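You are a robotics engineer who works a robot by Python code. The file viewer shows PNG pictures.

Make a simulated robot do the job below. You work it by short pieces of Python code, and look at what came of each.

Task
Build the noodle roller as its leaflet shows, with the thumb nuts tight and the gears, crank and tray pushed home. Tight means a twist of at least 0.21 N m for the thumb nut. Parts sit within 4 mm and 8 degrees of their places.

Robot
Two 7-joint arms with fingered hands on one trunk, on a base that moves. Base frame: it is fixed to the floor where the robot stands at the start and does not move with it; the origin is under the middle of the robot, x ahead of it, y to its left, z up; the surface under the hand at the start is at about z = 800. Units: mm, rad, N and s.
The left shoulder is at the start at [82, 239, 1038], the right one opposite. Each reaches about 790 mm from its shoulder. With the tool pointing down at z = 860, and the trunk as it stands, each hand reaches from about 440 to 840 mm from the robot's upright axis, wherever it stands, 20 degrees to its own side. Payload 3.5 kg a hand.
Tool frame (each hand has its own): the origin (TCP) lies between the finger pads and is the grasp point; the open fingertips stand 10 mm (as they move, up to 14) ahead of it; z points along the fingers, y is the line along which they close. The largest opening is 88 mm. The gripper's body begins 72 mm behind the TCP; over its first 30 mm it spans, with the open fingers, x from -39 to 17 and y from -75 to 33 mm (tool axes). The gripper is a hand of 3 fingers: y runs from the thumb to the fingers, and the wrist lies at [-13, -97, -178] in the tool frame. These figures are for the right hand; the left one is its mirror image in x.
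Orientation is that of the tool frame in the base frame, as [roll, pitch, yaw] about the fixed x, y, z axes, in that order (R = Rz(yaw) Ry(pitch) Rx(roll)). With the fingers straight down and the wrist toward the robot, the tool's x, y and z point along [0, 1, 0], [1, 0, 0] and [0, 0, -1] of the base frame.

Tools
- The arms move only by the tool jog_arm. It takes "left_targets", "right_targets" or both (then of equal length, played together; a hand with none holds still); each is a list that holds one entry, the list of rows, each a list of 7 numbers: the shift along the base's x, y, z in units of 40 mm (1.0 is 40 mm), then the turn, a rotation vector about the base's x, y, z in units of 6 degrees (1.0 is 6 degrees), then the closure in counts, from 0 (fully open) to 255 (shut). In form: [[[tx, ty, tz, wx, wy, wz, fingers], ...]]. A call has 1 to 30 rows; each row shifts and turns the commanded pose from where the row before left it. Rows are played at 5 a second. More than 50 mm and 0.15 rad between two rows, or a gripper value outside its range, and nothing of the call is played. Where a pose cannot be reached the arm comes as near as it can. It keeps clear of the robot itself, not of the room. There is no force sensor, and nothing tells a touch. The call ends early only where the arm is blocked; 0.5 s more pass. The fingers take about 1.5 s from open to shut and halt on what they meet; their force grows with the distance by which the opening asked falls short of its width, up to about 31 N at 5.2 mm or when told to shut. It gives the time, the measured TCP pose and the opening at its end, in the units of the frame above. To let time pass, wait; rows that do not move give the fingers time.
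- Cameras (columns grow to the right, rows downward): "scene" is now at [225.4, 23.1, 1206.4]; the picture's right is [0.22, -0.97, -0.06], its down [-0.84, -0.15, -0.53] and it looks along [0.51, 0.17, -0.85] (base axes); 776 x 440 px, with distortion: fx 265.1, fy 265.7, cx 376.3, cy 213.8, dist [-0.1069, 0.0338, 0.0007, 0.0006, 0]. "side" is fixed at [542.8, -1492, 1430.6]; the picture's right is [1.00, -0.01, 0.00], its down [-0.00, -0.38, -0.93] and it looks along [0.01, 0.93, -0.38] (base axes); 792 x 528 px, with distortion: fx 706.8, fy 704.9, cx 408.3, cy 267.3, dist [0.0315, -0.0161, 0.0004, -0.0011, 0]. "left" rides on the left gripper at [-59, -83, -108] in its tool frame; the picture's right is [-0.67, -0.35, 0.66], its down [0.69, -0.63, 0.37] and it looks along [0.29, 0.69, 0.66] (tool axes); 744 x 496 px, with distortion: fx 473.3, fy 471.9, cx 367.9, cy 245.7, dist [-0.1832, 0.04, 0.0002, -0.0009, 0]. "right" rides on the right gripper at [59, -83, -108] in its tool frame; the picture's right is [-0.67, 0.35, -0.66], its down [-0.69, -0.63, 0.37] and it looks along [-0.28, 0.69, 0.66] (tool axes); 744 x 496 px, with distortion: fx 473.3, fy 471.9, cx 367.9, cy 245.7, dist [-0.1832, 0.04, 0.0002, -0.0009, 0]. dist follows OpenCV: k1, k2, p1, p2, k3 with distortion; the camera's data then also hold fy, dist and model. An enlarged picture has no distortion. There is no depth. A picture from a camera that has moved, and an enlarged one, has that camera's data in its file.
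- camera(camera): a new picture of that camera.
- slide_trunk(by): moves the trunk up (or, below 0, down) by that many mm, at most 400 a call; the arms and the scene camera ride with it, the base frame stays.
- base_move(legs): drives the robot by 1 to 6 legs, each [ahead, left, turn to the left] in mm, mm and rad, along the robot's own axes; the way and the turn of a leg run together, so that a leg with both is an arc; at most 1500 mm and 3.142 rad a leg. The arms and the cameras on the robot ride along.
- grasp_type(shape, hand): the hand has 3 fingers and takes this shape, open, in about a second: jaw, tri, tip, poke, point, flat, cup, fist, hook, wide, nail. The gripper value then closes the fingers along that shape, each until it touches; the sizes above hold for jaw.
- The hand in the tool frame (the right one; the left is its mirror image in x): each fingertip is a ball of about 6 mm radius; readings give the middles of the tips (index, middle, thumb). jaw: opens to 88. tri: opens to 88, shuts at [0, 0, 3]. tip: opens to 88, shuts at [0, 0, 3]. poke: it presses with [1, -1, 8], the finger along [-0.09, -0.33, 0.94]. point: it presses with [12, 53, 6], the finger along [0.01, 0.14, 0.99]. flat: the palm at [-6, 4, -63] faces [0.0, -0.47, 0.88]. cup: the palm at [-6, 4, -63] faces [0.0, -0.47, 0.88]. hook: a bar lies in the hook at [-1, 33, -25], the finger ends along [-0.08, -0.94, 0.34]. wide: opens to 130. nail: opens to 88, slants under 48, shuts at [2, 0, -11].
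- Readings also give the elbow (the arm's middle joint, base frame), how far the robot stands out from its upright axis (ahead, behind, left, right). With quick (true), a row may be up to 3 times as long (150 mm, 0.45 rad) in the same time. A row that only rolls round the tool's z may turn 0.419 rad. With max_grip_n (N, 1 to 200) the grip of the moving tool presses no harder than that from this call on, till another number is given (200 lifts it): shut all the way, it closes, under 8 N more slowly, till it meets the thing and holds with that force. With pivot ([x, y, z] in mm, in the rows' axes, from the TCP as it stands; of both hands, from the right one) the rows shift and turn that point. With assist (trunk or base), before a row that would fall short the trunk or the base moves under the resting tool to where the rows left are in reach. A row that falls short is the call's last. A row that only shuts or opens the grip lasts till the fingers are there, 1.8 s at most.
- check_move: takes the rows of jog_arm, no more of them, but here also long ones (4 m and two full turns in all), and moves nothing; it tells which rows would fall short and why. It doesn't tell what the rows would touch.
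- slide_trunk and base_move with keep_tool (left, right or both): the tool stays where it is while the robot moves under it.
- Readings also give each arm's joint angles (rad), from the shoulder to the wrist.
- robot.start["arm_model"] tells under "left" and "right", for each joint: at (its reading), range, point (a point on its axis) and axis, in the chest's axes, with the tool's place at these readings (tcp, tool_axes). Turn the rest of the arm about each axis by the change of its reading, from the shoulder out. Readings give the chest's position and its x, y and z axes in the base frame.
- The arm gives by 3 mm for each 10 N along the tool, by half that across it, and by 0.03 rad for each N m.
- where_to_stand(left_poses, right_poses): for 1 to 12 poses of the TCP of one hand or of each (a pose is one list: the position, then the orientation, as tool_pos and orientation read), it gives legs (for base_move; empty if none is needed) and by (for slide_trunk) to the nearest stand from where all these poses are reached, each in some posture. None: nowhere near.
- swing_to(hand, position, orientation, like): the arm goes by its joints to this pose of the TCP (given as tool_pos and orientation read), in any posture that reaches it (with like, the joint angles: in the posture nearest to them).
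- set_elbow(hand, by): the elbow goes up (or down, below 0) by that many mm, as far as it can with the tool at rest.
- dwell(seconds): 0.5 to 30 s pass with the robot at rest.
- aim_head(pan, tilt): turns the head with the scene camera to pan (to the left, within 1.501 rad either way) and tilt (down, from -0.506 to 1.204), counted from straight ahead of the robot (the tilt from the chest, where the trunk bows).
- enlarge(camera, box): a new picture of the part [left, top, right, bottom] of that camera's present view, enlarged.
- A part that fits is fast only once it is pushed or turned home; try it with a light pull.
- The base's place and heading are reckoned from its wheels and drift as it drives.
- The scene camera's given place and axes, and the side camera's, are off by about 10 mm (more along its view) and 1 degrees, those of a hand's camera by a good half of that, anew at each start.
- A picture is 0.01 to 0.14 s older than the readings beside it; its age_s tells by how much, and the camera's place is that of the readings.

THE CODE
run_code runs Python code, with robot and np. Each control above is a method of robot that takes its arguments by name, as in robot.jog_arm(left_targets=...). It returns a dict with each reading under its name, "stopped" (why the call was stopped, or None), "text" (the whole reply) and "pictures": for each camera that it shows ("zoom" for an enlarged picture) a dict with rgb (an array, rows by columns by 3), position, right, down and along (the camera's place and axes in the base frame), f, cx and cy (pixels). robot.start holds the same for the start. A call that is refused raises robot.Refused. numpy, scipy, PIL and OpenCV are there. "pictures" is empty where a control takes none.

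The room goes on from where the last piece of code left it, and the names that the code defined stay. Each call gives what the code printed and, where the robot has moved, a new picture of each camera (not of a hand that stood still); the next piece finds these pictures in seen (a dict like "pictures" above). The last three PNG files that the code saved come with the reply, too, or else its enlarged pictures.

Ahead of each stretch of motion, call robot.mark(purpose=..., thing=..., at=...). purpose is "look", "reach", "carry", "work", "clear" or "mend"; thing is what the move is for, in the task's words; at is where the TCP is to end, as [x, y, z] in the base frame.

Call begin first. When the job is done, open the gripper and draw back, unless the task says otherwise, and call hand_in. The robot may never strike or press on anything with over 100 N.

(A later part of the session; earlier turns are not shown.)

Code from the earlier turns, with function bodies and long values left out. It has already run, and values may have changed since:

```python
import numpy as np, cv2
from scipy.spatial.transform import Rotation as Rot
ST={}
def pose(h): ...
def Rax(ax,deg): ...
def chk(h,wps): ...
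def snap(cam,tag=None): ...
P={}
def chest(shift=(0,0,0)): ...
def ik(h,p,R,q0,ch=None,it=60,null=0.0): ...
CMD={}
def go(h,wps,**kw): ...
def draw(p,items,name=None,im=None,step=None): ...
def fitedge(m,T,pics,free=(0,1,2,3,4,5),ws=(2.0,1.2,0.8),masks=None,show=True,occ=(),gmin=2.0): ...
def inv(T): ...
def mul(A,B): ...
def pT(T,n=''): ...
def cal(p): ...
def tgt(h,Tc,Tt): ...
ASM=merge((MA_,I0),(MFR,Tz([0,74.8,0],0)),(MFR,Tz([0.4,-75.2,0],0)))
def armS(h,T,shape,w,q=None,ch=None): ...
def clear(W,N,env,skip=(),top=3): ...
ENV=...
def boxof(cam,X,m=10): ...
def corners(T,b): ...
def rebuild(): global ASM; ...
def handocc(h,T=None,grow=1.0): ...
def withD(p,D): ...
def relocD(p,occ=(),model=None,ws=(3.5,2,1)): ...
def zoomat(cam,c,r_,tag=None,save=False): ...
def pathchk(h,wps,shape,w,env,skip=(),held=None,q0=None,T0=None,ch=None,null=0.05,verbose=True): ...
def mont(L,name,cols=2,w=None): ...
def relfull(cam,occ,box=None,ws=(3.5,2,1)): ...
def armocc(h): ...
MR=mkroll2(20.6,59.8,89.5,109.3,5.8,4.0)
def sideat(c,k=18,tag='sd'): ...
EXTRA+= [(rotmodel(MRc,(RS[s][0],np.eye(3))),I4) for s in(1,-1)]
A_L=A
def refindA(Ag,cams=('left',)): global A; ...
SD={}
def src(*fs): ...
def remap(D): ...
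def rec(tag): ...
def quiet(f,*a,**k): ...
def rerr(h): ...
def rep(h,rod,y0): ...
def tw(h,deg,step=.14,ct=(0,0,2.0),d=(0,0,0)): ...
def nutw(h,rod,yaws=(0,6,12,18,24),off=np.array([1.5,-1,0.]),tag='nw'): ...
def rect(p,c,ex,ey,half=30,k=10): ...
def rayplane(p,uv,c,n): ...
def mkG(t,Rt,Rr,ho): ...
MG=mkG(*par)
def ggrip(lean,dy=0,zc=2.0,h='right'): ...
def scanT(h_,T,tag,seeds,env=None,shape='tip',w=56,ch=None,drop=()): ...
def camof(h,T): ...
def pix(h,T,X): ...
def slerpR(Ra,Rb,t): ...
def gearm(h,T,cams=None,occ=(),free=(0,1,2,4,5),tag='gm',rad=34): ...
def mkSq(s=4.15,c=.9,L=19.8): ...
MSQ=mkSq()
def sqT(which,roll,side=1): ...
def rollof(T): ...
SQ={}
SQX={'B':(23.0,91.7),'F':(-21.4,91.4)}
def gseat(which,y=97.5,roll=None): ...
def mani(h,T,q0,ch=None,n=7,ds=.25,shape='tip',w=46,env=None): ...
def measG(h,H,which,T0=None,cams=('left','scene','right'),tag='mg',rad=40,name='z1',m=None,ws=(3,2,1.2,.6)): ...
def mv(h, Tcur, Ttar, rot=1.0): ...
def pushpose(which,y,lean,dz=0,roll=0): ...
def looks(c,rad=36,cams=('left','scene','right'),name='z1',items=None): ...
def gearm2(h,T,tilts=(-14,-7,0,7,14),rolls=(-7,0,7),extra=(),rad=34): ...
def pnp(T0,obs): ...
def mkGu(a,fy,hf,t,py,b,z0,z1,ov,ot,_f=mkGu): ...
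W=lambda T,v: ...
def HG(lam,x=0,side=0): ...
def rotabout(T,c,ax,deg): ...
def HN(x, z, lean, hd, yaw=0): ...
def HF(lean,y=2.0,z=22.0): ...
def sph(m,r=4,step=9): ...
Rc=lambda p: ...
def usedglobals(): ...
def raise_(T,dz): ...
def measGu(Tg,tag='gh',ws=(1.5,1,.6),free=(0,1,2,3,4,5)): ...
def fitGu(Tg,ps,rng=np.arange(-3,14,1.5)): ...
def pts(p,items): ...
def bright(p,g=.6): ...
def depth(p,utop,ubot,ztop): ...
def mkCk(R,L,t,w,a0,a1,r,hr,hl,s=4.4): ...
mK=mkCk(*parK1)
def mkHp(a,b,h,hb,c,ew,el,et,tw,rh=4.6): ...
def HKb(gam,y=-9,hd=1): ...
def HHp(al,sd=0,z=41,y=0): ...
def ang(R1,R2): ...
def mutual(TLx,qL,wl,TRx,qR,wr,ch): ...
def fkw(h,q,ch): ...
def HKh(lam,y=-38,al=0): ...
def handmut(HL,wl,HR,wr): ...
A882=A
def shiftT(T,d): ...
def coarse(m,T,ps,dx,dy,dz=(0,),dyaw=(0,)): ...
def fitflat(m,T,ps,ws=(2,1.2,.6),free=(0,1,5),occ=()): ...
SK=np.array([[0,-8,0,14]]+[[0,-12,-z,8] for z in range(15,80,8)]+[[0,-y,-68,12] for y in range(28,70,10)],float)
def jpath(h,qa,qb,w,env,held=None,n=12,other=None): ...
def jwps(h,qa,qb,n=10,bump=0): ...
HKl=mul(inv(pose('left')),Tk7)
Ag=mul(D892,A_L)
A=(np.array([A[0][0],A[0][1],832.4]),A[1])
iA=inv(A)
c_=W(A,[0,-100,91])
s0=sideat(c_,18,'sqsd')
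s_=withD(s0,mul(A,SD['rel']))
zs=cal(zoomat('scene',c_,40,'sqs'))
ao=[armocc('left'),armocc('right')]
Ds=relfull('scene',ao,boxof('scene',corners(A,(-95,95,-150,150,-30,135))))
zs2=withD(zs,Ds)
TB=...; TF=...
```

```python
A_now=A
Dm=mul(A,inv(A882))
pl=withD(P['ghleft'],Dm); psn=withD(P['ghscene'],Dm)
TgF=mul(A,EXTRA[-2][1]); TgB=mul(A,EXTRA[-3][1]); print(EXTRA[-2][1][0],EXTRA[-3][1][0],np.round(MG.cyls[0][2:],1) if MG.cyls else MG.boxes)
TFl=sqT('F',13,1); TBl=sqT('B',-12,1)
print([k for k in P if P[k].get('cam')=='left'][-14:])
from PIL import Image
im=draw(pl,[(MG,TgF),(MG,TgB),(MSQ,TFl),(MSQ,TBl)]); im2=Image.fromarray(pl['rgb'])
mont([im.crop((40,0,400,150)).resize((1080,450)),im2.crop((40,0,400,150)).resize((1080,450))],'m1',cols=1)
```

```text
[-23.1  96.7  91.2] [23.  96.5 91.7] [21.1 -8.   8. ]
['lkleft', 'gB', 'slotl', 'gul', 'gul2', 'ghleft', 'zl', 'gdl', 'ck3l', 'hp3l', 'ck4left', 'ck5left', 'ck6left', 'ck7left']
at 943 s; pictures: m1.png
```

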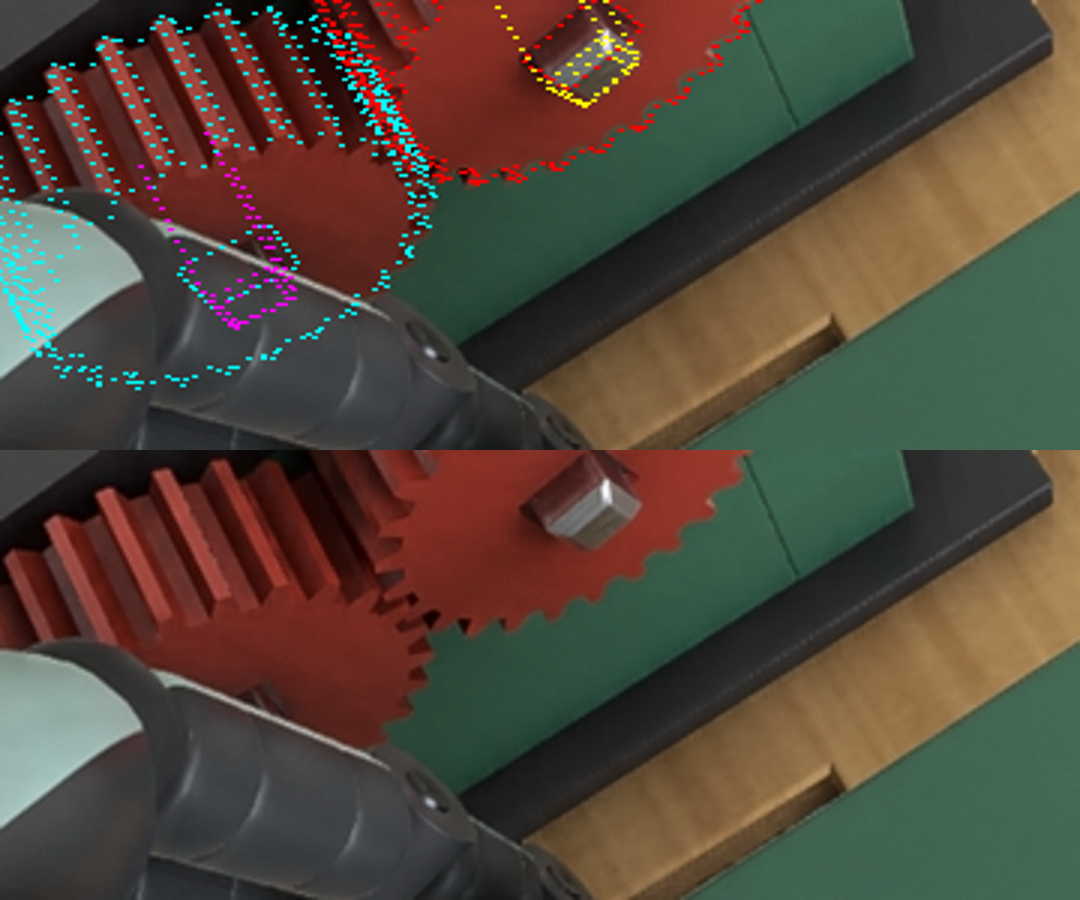

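```python
KX,KZ,KROLL=-21.7,92.5,13.2
def kseat(y): return mul(A,(np.array([KX,y,KZ]),Rax([0,1,0],KROLL)))
Tk=mul(pose('left'),HKl); kl=cal(zoomat('left',W(Tk,[0,-20,-25]),60,'ck7left'))
Tk7=fitedge(mK,Tk,[kl],ws=(4,3,2,1.2,.6),show=False,occ=[handocc('left')]); print(mul(inv(Tk),Tk7)[0].round(1),np.degrees(Rot.from_matrix(mul(inv(Tk),Tk7)[1]).as_rotvec()).round(1))
HKl=mul(inv(pose('left')),Tk7)
Th=mul(kseat(-121),inv(HKl)); ey=A[1][:,1]; pT(Th)
wL=[dict(p=Th[0]-ey*14+[0,0,165],R=slerpR(CMD['left'][1],Th[1],.8),v=30),dict(p=Th[0]-ey*16+[0,0,40],R=Th[1],v=28),dict(p=Th[0],v=14)]
qq,_=pathchk('left',wL+[dict(p=Th[0]+ey*22)],'jaw',16,ENV,held=(SK,HKl))
print(quiet(chk,'left',wL+[dict(p=Th[0]+ey*30)])['text'][:100])
T_=(wL[0]['p'],wL[0]['R']); q_,_e,_m,_el=ik('left',*T_,np.array(ST['left_joint angles']),chest(),null=.05); envF=ENV
print(mutual(T_,q_,16,CMD['right'],np.array(ST['right_joint angles']),53,chest()))
```

```text
[ 0.2 -0.  -2.5] [ 0.6  0.5 -0. ]
 [445.9 702.  927.5] rpy deg [-155.5  -49.6   64.8]
  wp 0 [ 445.  688. 1093.] (133.1, 'asm', 'itip') (62.8, 'asm', 'part') m 0.46 e 0 [ 2.51  0.52 -1.65  1.53  2.3  -2.25  1.47] [ 242.  821. 1267.]
  wp 1 [445. 686. 968.] (56.6, 'asm', 'ttip') (48.6, 'asm', 'part') m 0.47 e 0 [ 2.34  0.43 -1.76  1.64  2.11 -2.09  1.59] [ 276.  811. 1214.]
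  wp 2 [446. 702. 928.] (33.5, 'asm', 'mtip') (16.1, 'asm', 'part') m 0.65 e 0 [ 2.26  0.44 -1.8   1.69  2.01 -2.05  1.63] [ 286.  821. 1192.]
  wp 3 [447. 724. 928.] (11.5, 'asm', 'mtip') (3.4, 'asm', 'part') m 0.72 e 0 [ 2.25  0.5  -1.81  1.74  1.97 -2.04  1.62] [ 284.  842. 1193.]
every row is in reach
left fingertips at the last pose, as now bent (base frame): [[457.0, 731.0, 91
(62, np.str_('wrist'), np.str_('cam'), (135.5, 'asm', 'itip'), (149.7, 'leaflet', 'ttip'))
at 943 s; pictures: scene, side, 2653_zoom.png
```

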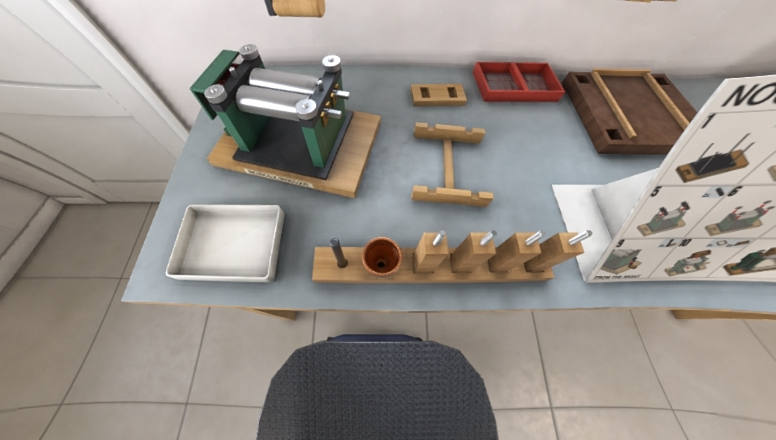

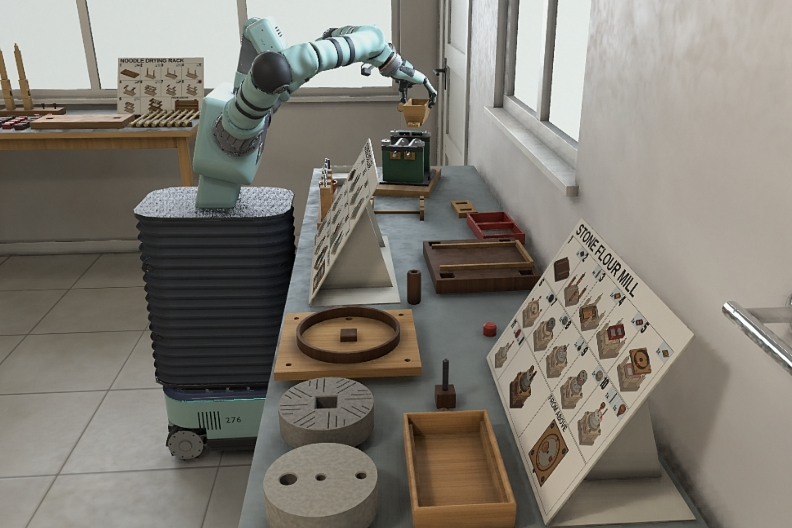

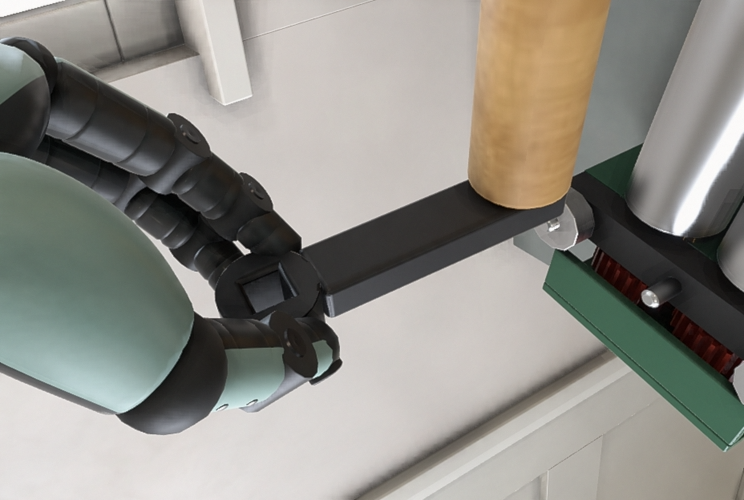

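```python
robot.mark(purpose='carry',thing='crank',at=(Th[0]+ey*25).tolist())
go('left',wL)
def measK(T0,cams=('left','scene','side'),ws=(3,2,1.2,.6),name='m1',free=(0,1,2,3,4,5)):
    ho=handocc('left'); ao=[armocc('left'),armocc('right')]; pics=[]; c=W(T0,[0,-15,-28])
    for cam in cams:
        if cam=='scene': D=relfull('scene',ao+[ho,(mK,T0)],boxof('scene',corners(A,(-95,95,-150,150,-30,135)))); pics.append(withD(zoomat(cam,c,62,'mk'+cam),D))
        elif cam=='side': pics.append(withD(sideat(c,24,'mkside'),mul(A,SD['rel'])))
        else: D=relocD(snap(cam,'mk_f'+cam),[ho,(mK,T0)],ws=(6,3.5,2,1)); pics.append(withD(zoomat(cam,c,62,'mk'+cam),D))
    T=fitedge(mK,T0,pics,free=(0,1,2),ws=ws[:2],occ=[ho,(ASM,A)]+ao,show=False); T=fitedge(mK,T,pics,ws=ws[1:],free=free,occ=[ho,(ASM,A)]+ao)
    rel=mul(inv(kseat(0)),T); print('  crank rel. shaft',rel[0].round(2),'rot',np.degrees(Rot.from_matrix(rel[1]).as_rotvec()).round(1))
    mont([draw(q,[(mK,T),(MSQ,TF)]) for q in pics],name); return T,pics
Tk8,ps=measK(mul(pose('left'),HKl))
```

```text
left p [447.1 704.8 925.8] y [ 0.957 -0.105 -0.272] z [-0.08   0.803 -0.591] w 15.4 q [ 2.18  0.46 -1.7   1.7   2.02 -2.2   1.69] elb [ 292.  838. 1175.]
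t 947.1 base [-56.7, 569.7, 0.188] chest [-6.8, 575.3, 1058.1]
   left meas-cmd [ 1.2  2.8 -1.7] [-0.07  0.17 -0.2 ]
  edges: ['mkleft n260 in0.70', 'mkscene n293 in0.73', 'mkside n374 in0.55']
  crank rel. shaft [  -0.36 -118.96    2.22] rot [-0.8  0.2  0.9]
at 947 s; pictures: scene, left, side, m1.png
```

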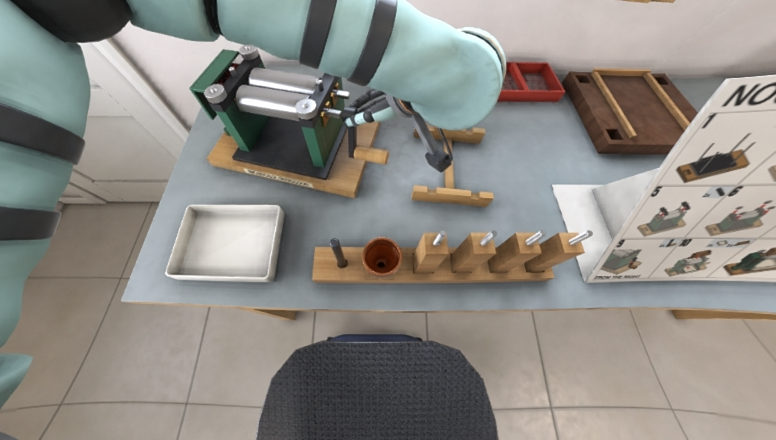

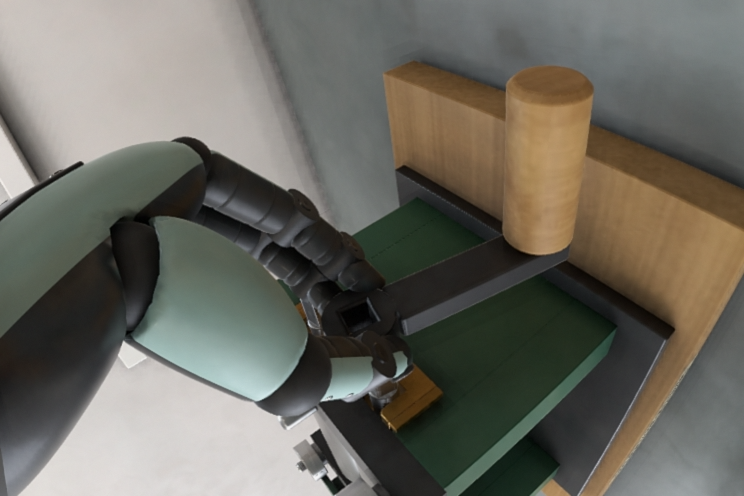

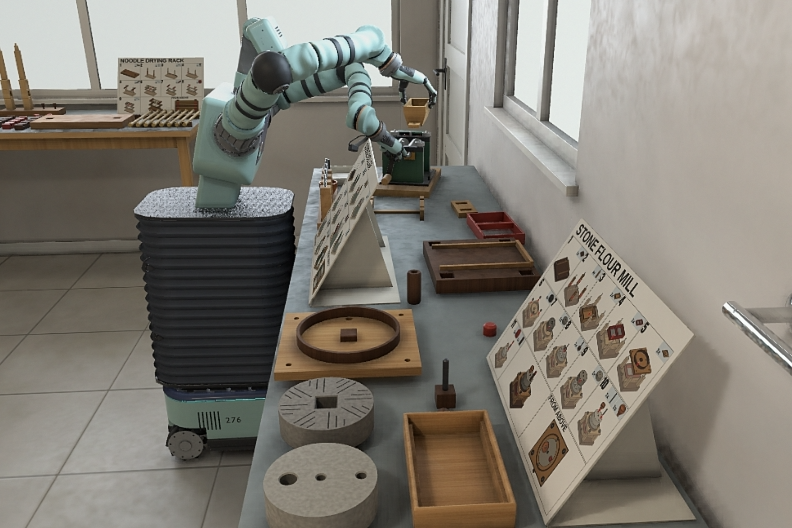

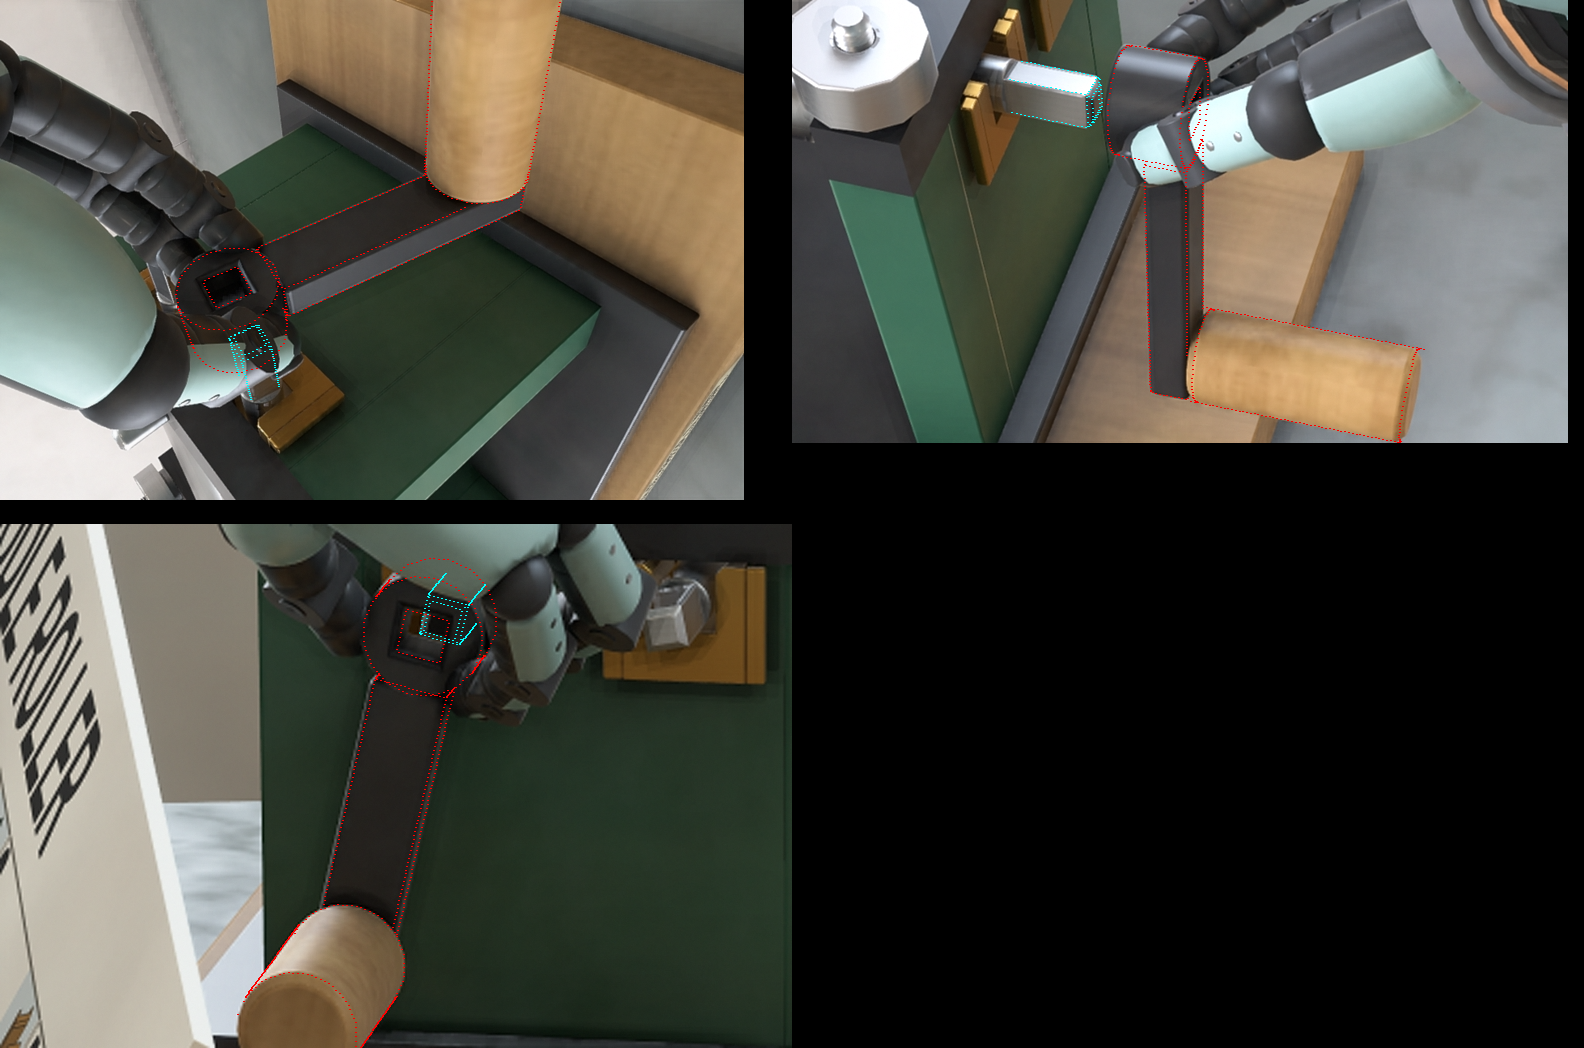

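```python
Tq=tgt('left',Tk8,kseat(-114.8))
go('left',[dict(p=Tq[0],R=Tq[1],v=2.5,w=.015)])
Tk9,ps=measK(mul(pose('left'),mul(inv((CMD['left'][0]*0+pose('left')[0],pose('left')[1])),kseat(-114.8))),ws=(2.5,1.5,1,.6))
```

```text
left p [445.5 709.1 924.8] y [ 0.957 -0.116 -0.268] z [-0.064  0.812 -0.58 ] w 15.7 q [ 2.17  0.46 -1.7   1.72  2.   -2.2   1.69] elb [ 291.  841. 1169.]
t 948.0 base [-56.7, 569.7, 0.188] chest [-6.8, 575.3, 1058.1]
   left meas-cmd [-0.2  2.9 -0.3] [ 0.16  0.1  -0.04]
  edges: ['mkleft n258 in0.76', 'mkscene n249 in0.75', 'mkside n333 in0.58']
  crank rel. shaft [  -0.92 -114.54    0.89] rot [-0.4 -1.   0.3]
at 948 s; pictures: scene, left, side, m1.png
```

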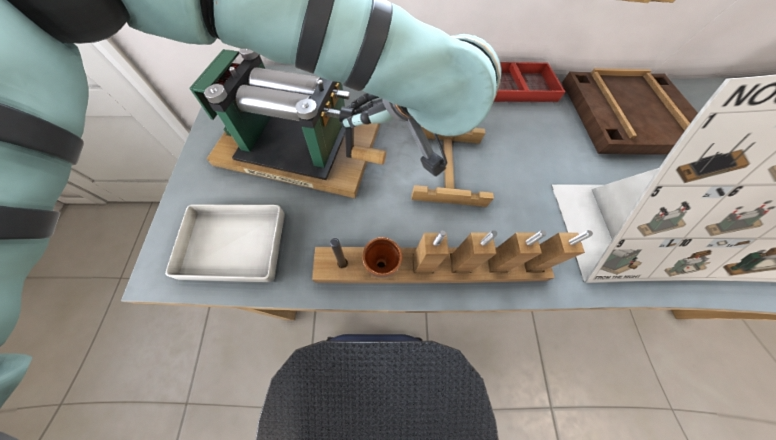

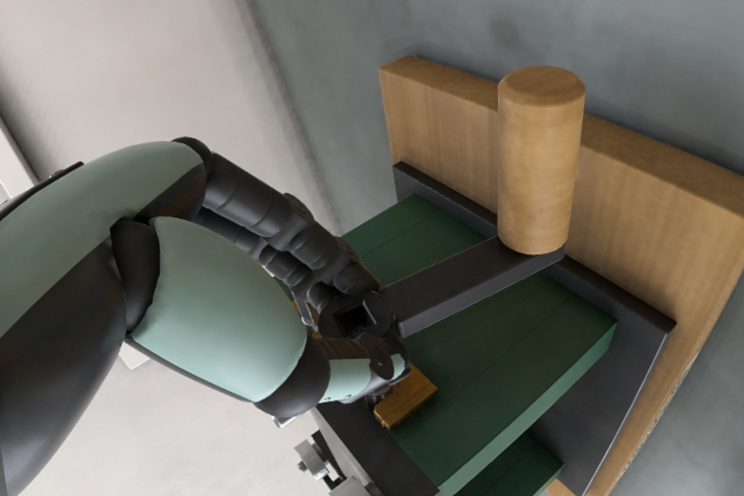

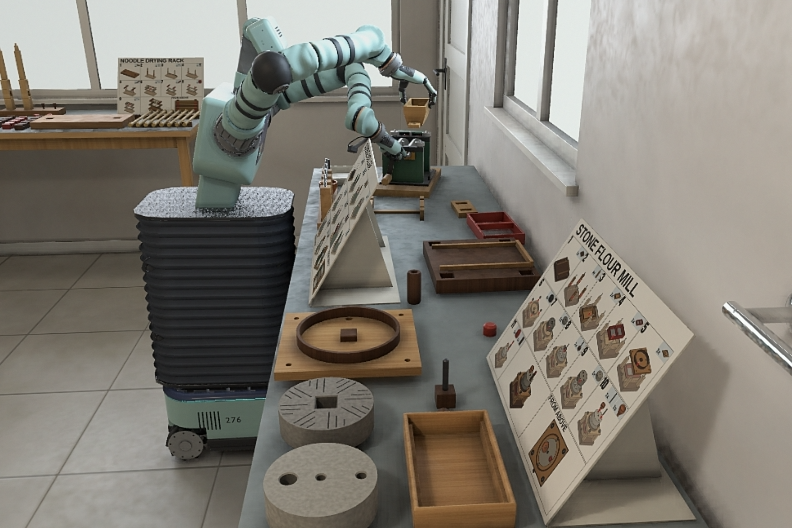

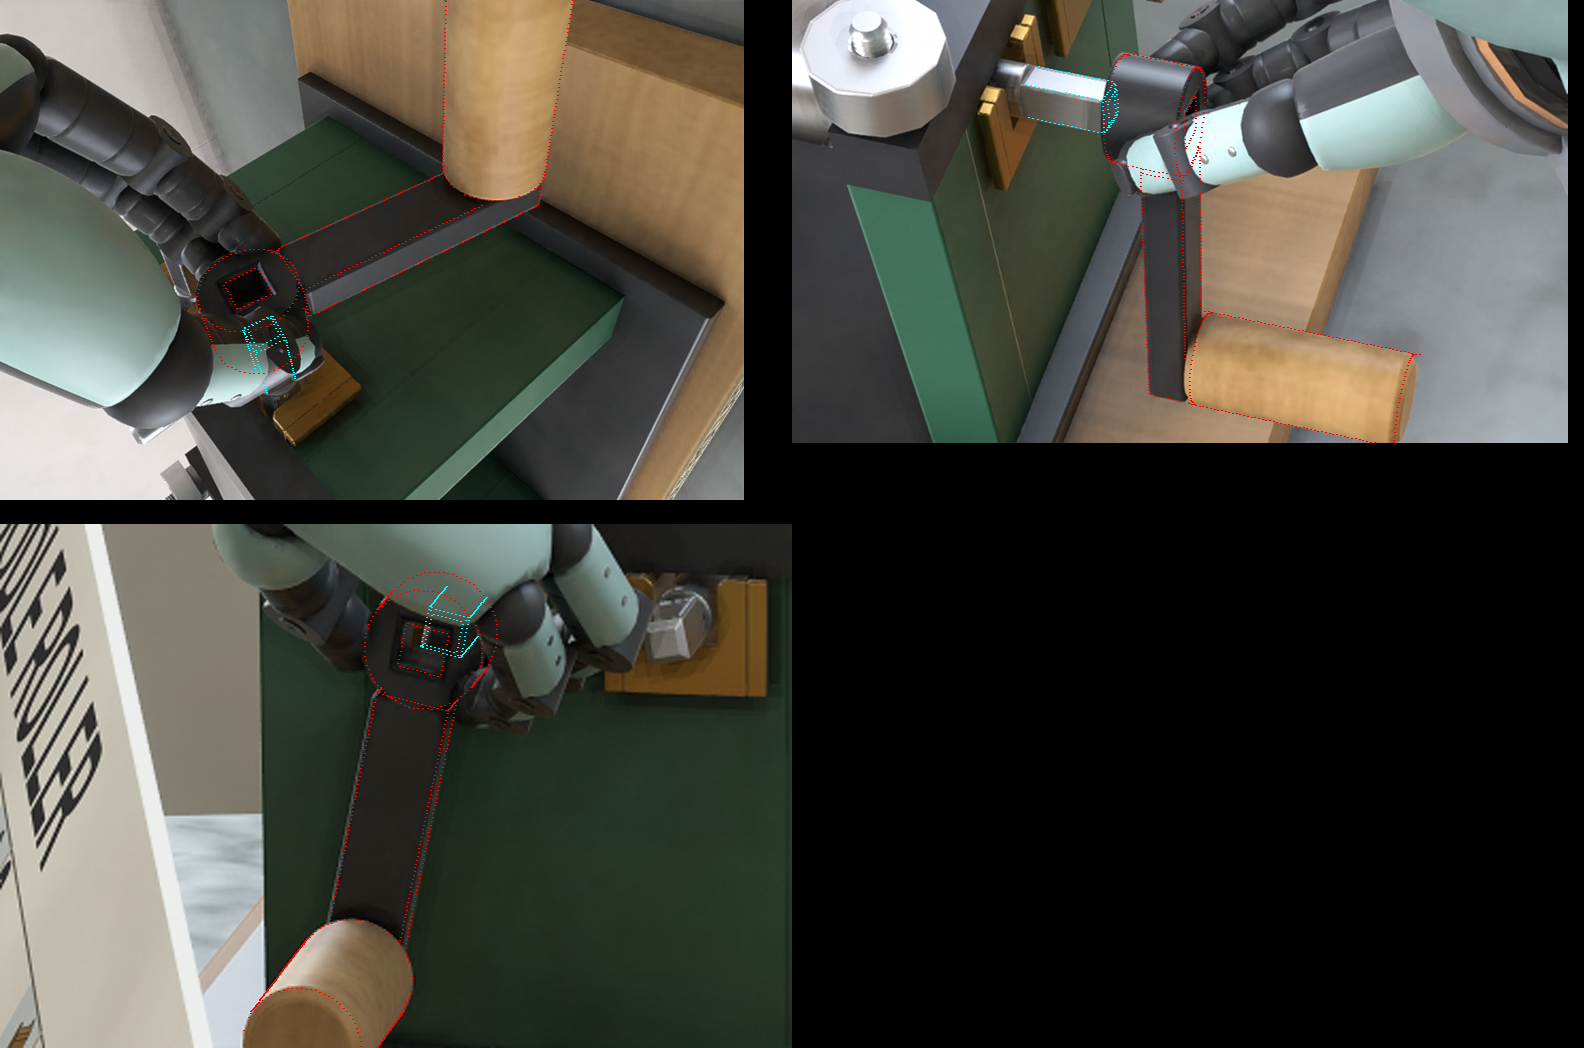

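```python
Tq=tgt('left',Tk9,kseat(-113.2))
go('left',[dict(p=Tq[0],R=Tq[1],v=2,w=.015),dict(d=list(ey*12),v=2.5)])
Tk10,ps=measK(kseat(-101.5),ws=(3,2,1.2,.6))
```

```text
left p [446.5 721.6 921.9] y [ 0.952 -0.123 -0.279] z [-0.064  0.813 -0.579] w 15.7 q [ 2.16  0.51 -1.7   1.75  1.98 -2.19  1.67] elb [ 290.  856. 1170.]
t 950.2 base [-56.7, 569.7, 0.188] chest [-6.7, 575.4, 1058.0]
   left meas-cmd [-0.5  2.1 -2. ] [-0.21 -0.19 -0.06]
  edges: ['mkleft n242 in0.83', 'mkscene n244 in0.59', 'mkside n347 in0.57']
  crank rel. shaft [  -0.5  -101.82   -0.27] rot [-0.9 -0.5 -0.3]
at 950 s; pictures: scene, left, side, m1.png
```

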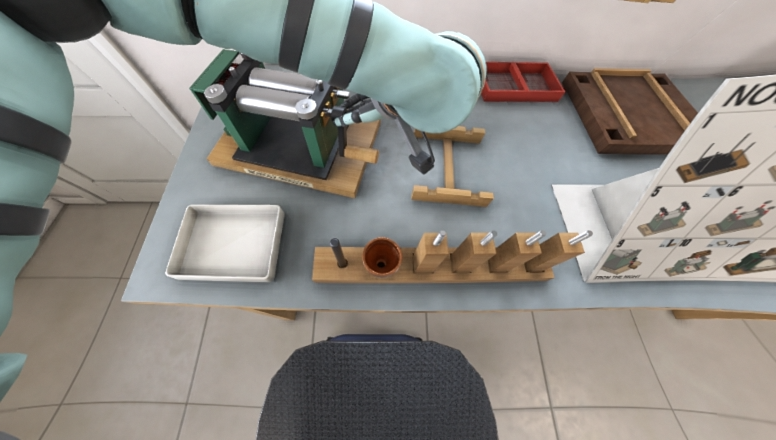

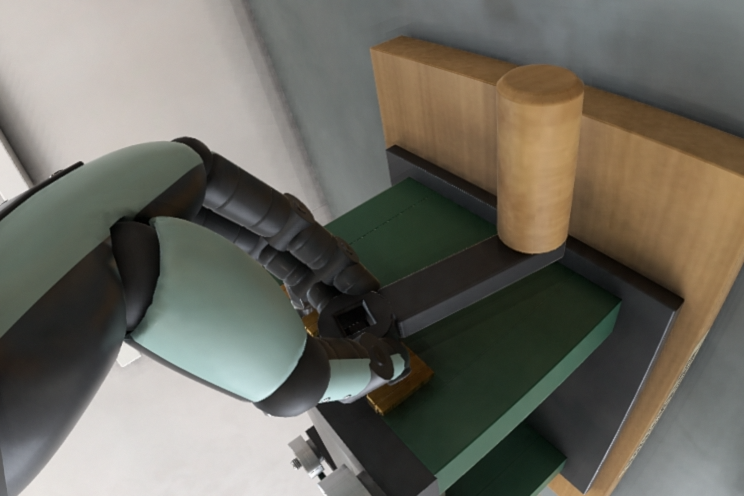

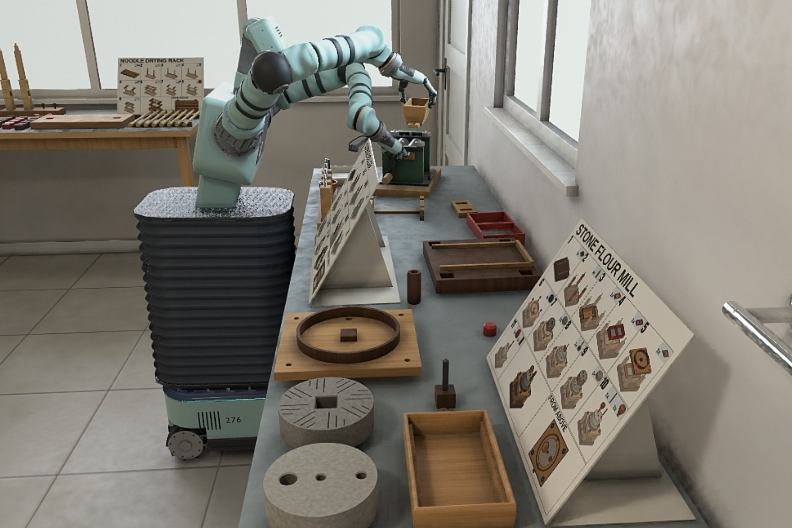

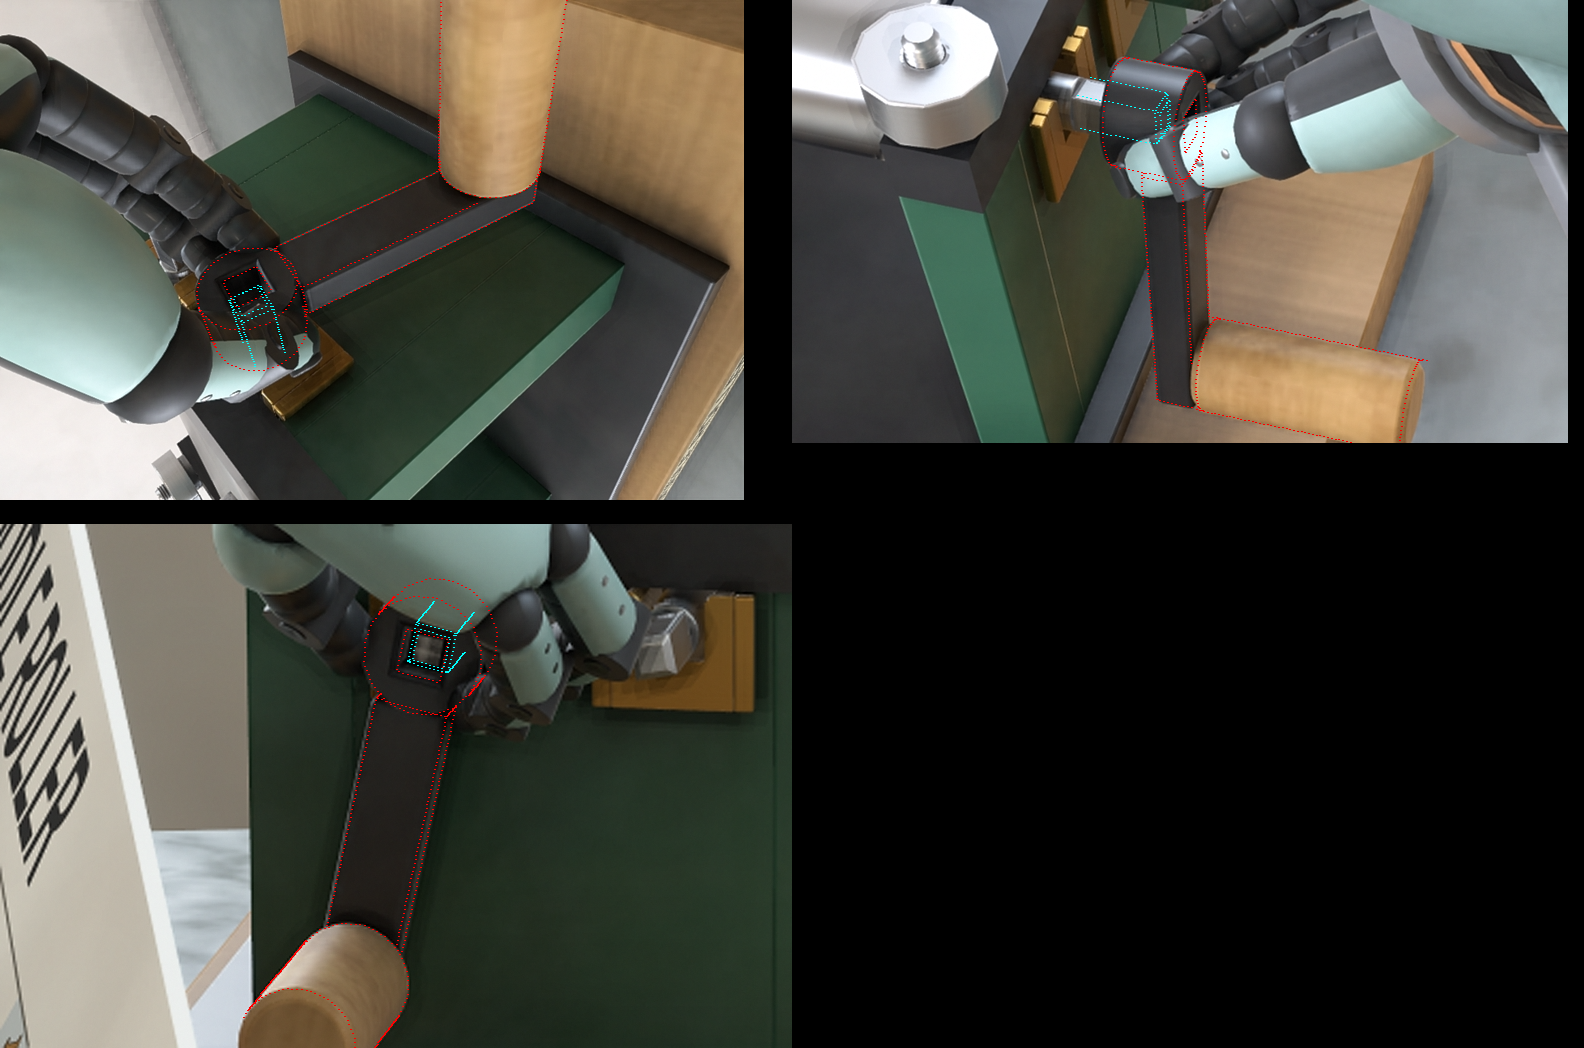

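```python
HKl=mul(inv(pose('left')),Tk10)
def kseat2(y,roll): return mul(A,(np.array([KX-.4,y,KZ-.2]),Rax([0,1,0],roll)))
for y,roll in ((-101,13),(-92,13),(-89,13),(-92,0),(-89,0)):
    T=mul(kseat2(y,roll),inv(HKl)); W_,N_=armS('left',T,'jaw',16)
    print(y,roll,clear(W_,N_,{'sq':(MSQ,TB)},(),1),clear(W_,N_,{'asm':ENV['asm']},(),1))
print([W(inv(Tk10),W(pose('left'),t)).round(1) for t in ST['left_fingertips']])
```

```text
-101 13 [(5.4, 'sq', 'middle')] [(13.5, 'asm', 'mtip')]
-92 13 [(-1.1, 'sq', 'middle')] [(4.5, 'asm', 'mtip')]
-89 13 [(-2.8, 'sq', 'middle')] [(1.5, 'asm', 'mtip')]
-92 0 [(3.6, 'sq', 'middle')] [(4.5, 'asm', 'mtip')]
-89 0 [(3.2, 'sq', 'middle')] [(1.5, 'asm', 'mtip')]
[array([ 11.8, -14. ,  -8.2]), array([15. , -6.2,  1.3]), array([-15.1, -10.9,  -3.5])]
at 950 s; pictures: none, as the robot has not moved
```

```python
robot.mark(purpose='work',thing='crank',at=mul(kseat2(-89,0),inv(HKl))[0].tolist())
wL=[]
for y,roll in ((-100.5,8.5),(-99,4),(-97.5,-.5)):
    Tq=tgt('left',Tk10,kseat2(y,roll)); wL.append(dict(p=Tq[0],R=Tq[1],v=3,w=.04))
wL.append(dict(d=list(ey*8.5),v=2.2))
go('left',wL)
KROLL=0.; KX,KZ=-22.1,92.3
Tk11,ps=measK(kseat(-90.5),ws=(3,2,1.2,.6))
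print([W(inv(Tk11),W(pose('left'),t)).round(1) for t in ST['left_fingertips']])
```

```text
left p [447.6 733.  921.8] y [ 0.991 -0.118 -0.056] z [ 0.065  0.815 -0.576] w 15.8 q [ 2.21  0.52 -1.81  1.88  1.85 -2.2   1.92] elb [ 285.  855. 1181.]
t 952.5 base [-56.7, 569.6, 0.188] chest [-6.6, 575.1, 1058.0]
   left meas-cmd [-0.6  0.7 -2. ] [-0.09 -0.1  -0.02]
  edges: ['mkleft n241 in0.63', 'mkscene n83 in0.86', 'mkside n331 in0.66']
  crank rel. shaft [ -0.05 -89.87   0.48] rot [-0.2  0.2  0.1]
[array([ 11.5, -14.5,  -8.5]), array([14.6, -6.8,  1.1]), array([-14.7, -11.7,  -3.8])]
at 953 s; pictures: scene, left, side, m1.png
```

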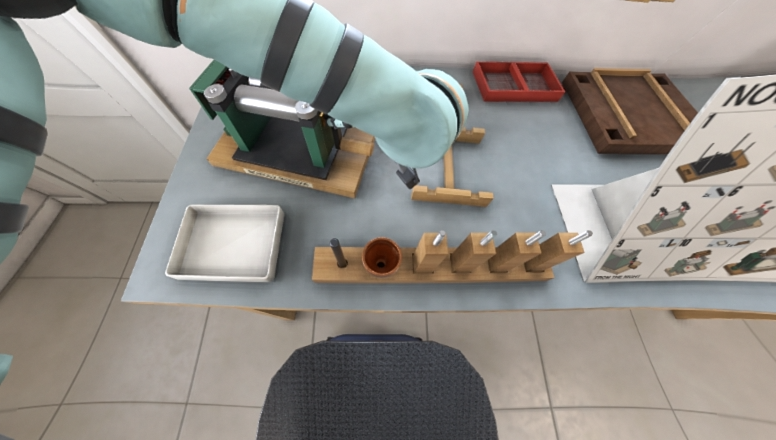

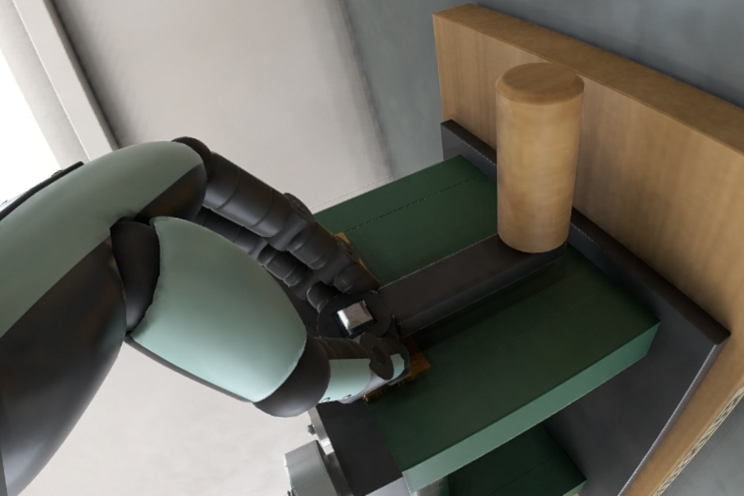

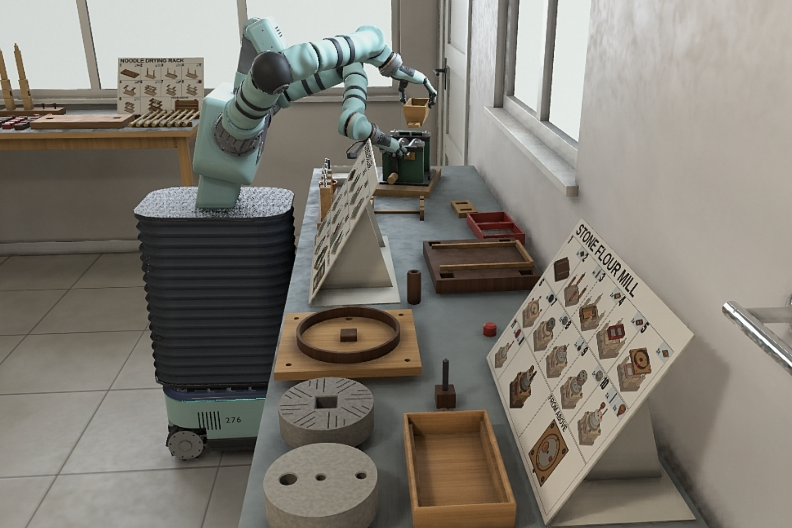

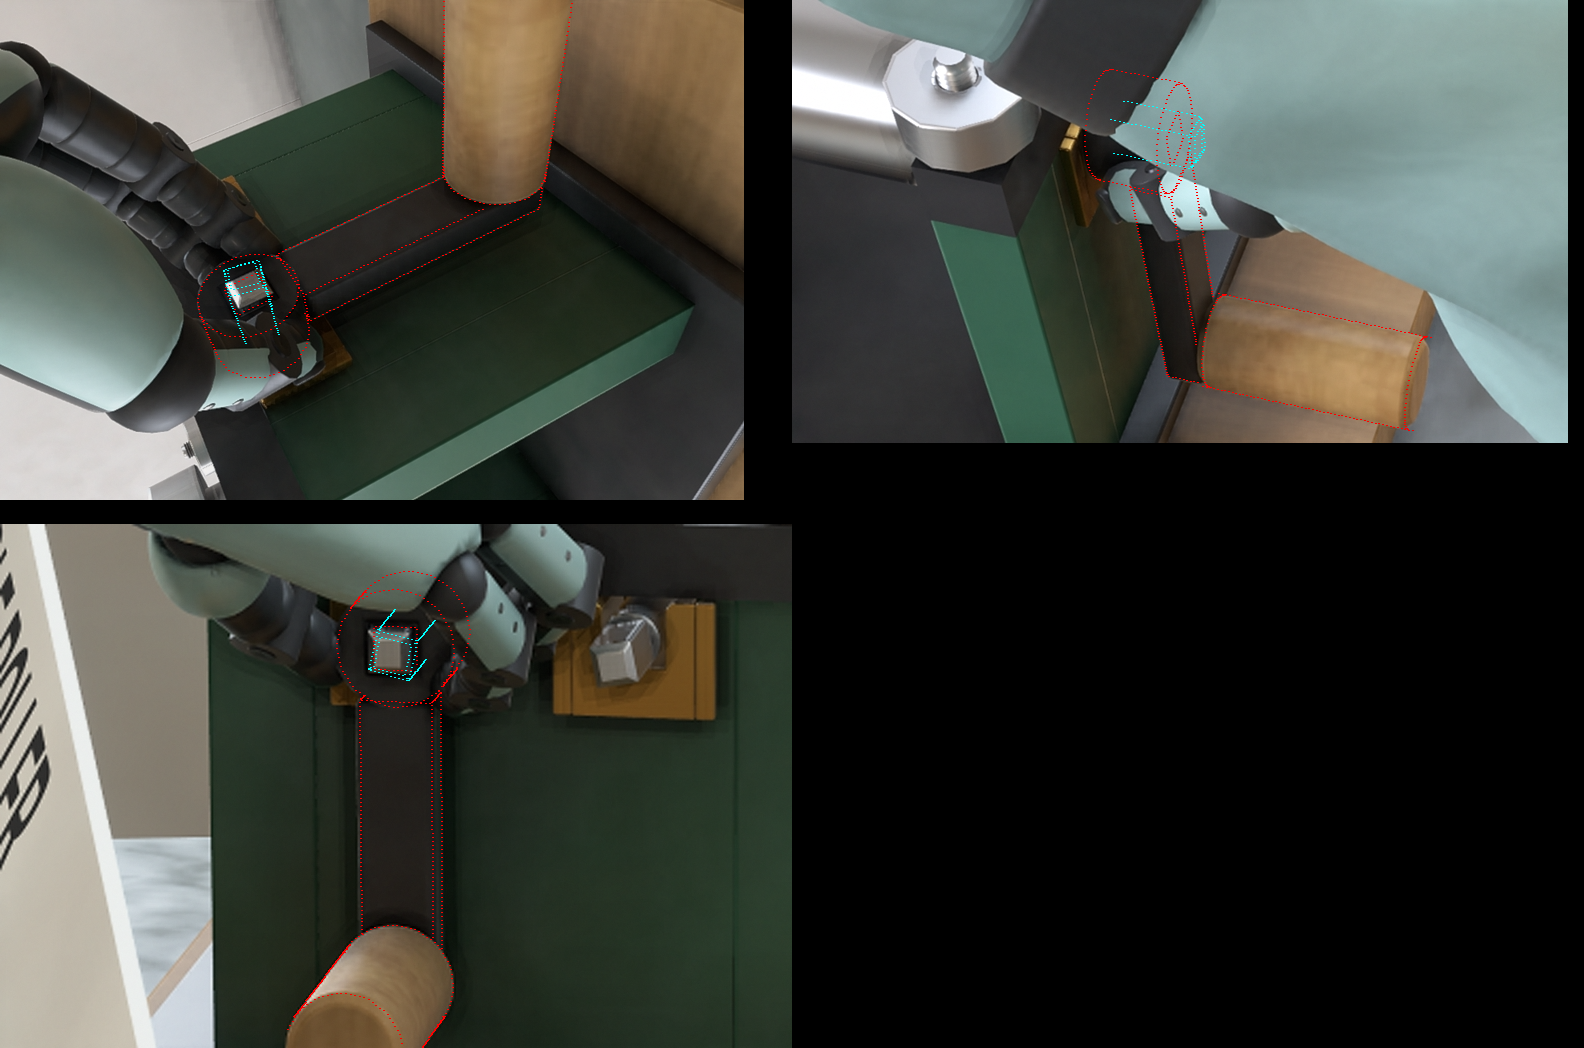

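```python
go('left',[dict(d=list(ey*4.5),v=2.2)])
Tk12,ps=measK(kseat(-89),ws=(2,1.2,.6))
zl=withD(zoomat('left',W(Tk12,[0,-17,0]),18,'kz'),relocD(snap('left','mk_fleft'),[handocc('left'),(mK,Tk12)],ws=(6,3.5,2,1))); s_=withD(sideat(W(Tk12,[0,-17,0]),11,'kzs'),mul(A,SD['rel']))
ims=[]
for pr in (3.2,):
    Ts=(W(Tk12,[0,-16.8-pr,0]),Tk12[1]@Rax([0,1,0],2)@Rax([0,0,1],180))
    ims+=[draw(bright(p),[(mK,Tk12),(MSQ,Ts)]) for p in (zl,s_)]
mont(ims+[bright(zl),bright(s_)],'m2')
```

```text
left p [449.  733.9 922.4] y [ 0.991 -0.118 -0.056] z [ 0.065  0.815 -0.576] w 16.2 q [ 2.21  0.53 -1.81  1.89  1.84 -2.2   1.92] elb [ 287.  857. 1182.]
t 954.2 base [-56.7, 569.6, 0.188] chest [-6.5, 574.8, 1056.5]
   left meas-cmd [ 0.6 -2.9 -1.4] [-0.09 -0.1  -0.02]
  edges: ['mkleft n254 in0.59', 'mkscene n87 in0.85', 'mkside n332 in0.60']
  crank rel. shaft [  0.23 -89.94   0.51] rot [-0.3 -0.5  0.3]
at 954 s; pictures: scene, side, m1.png, m2.png
```

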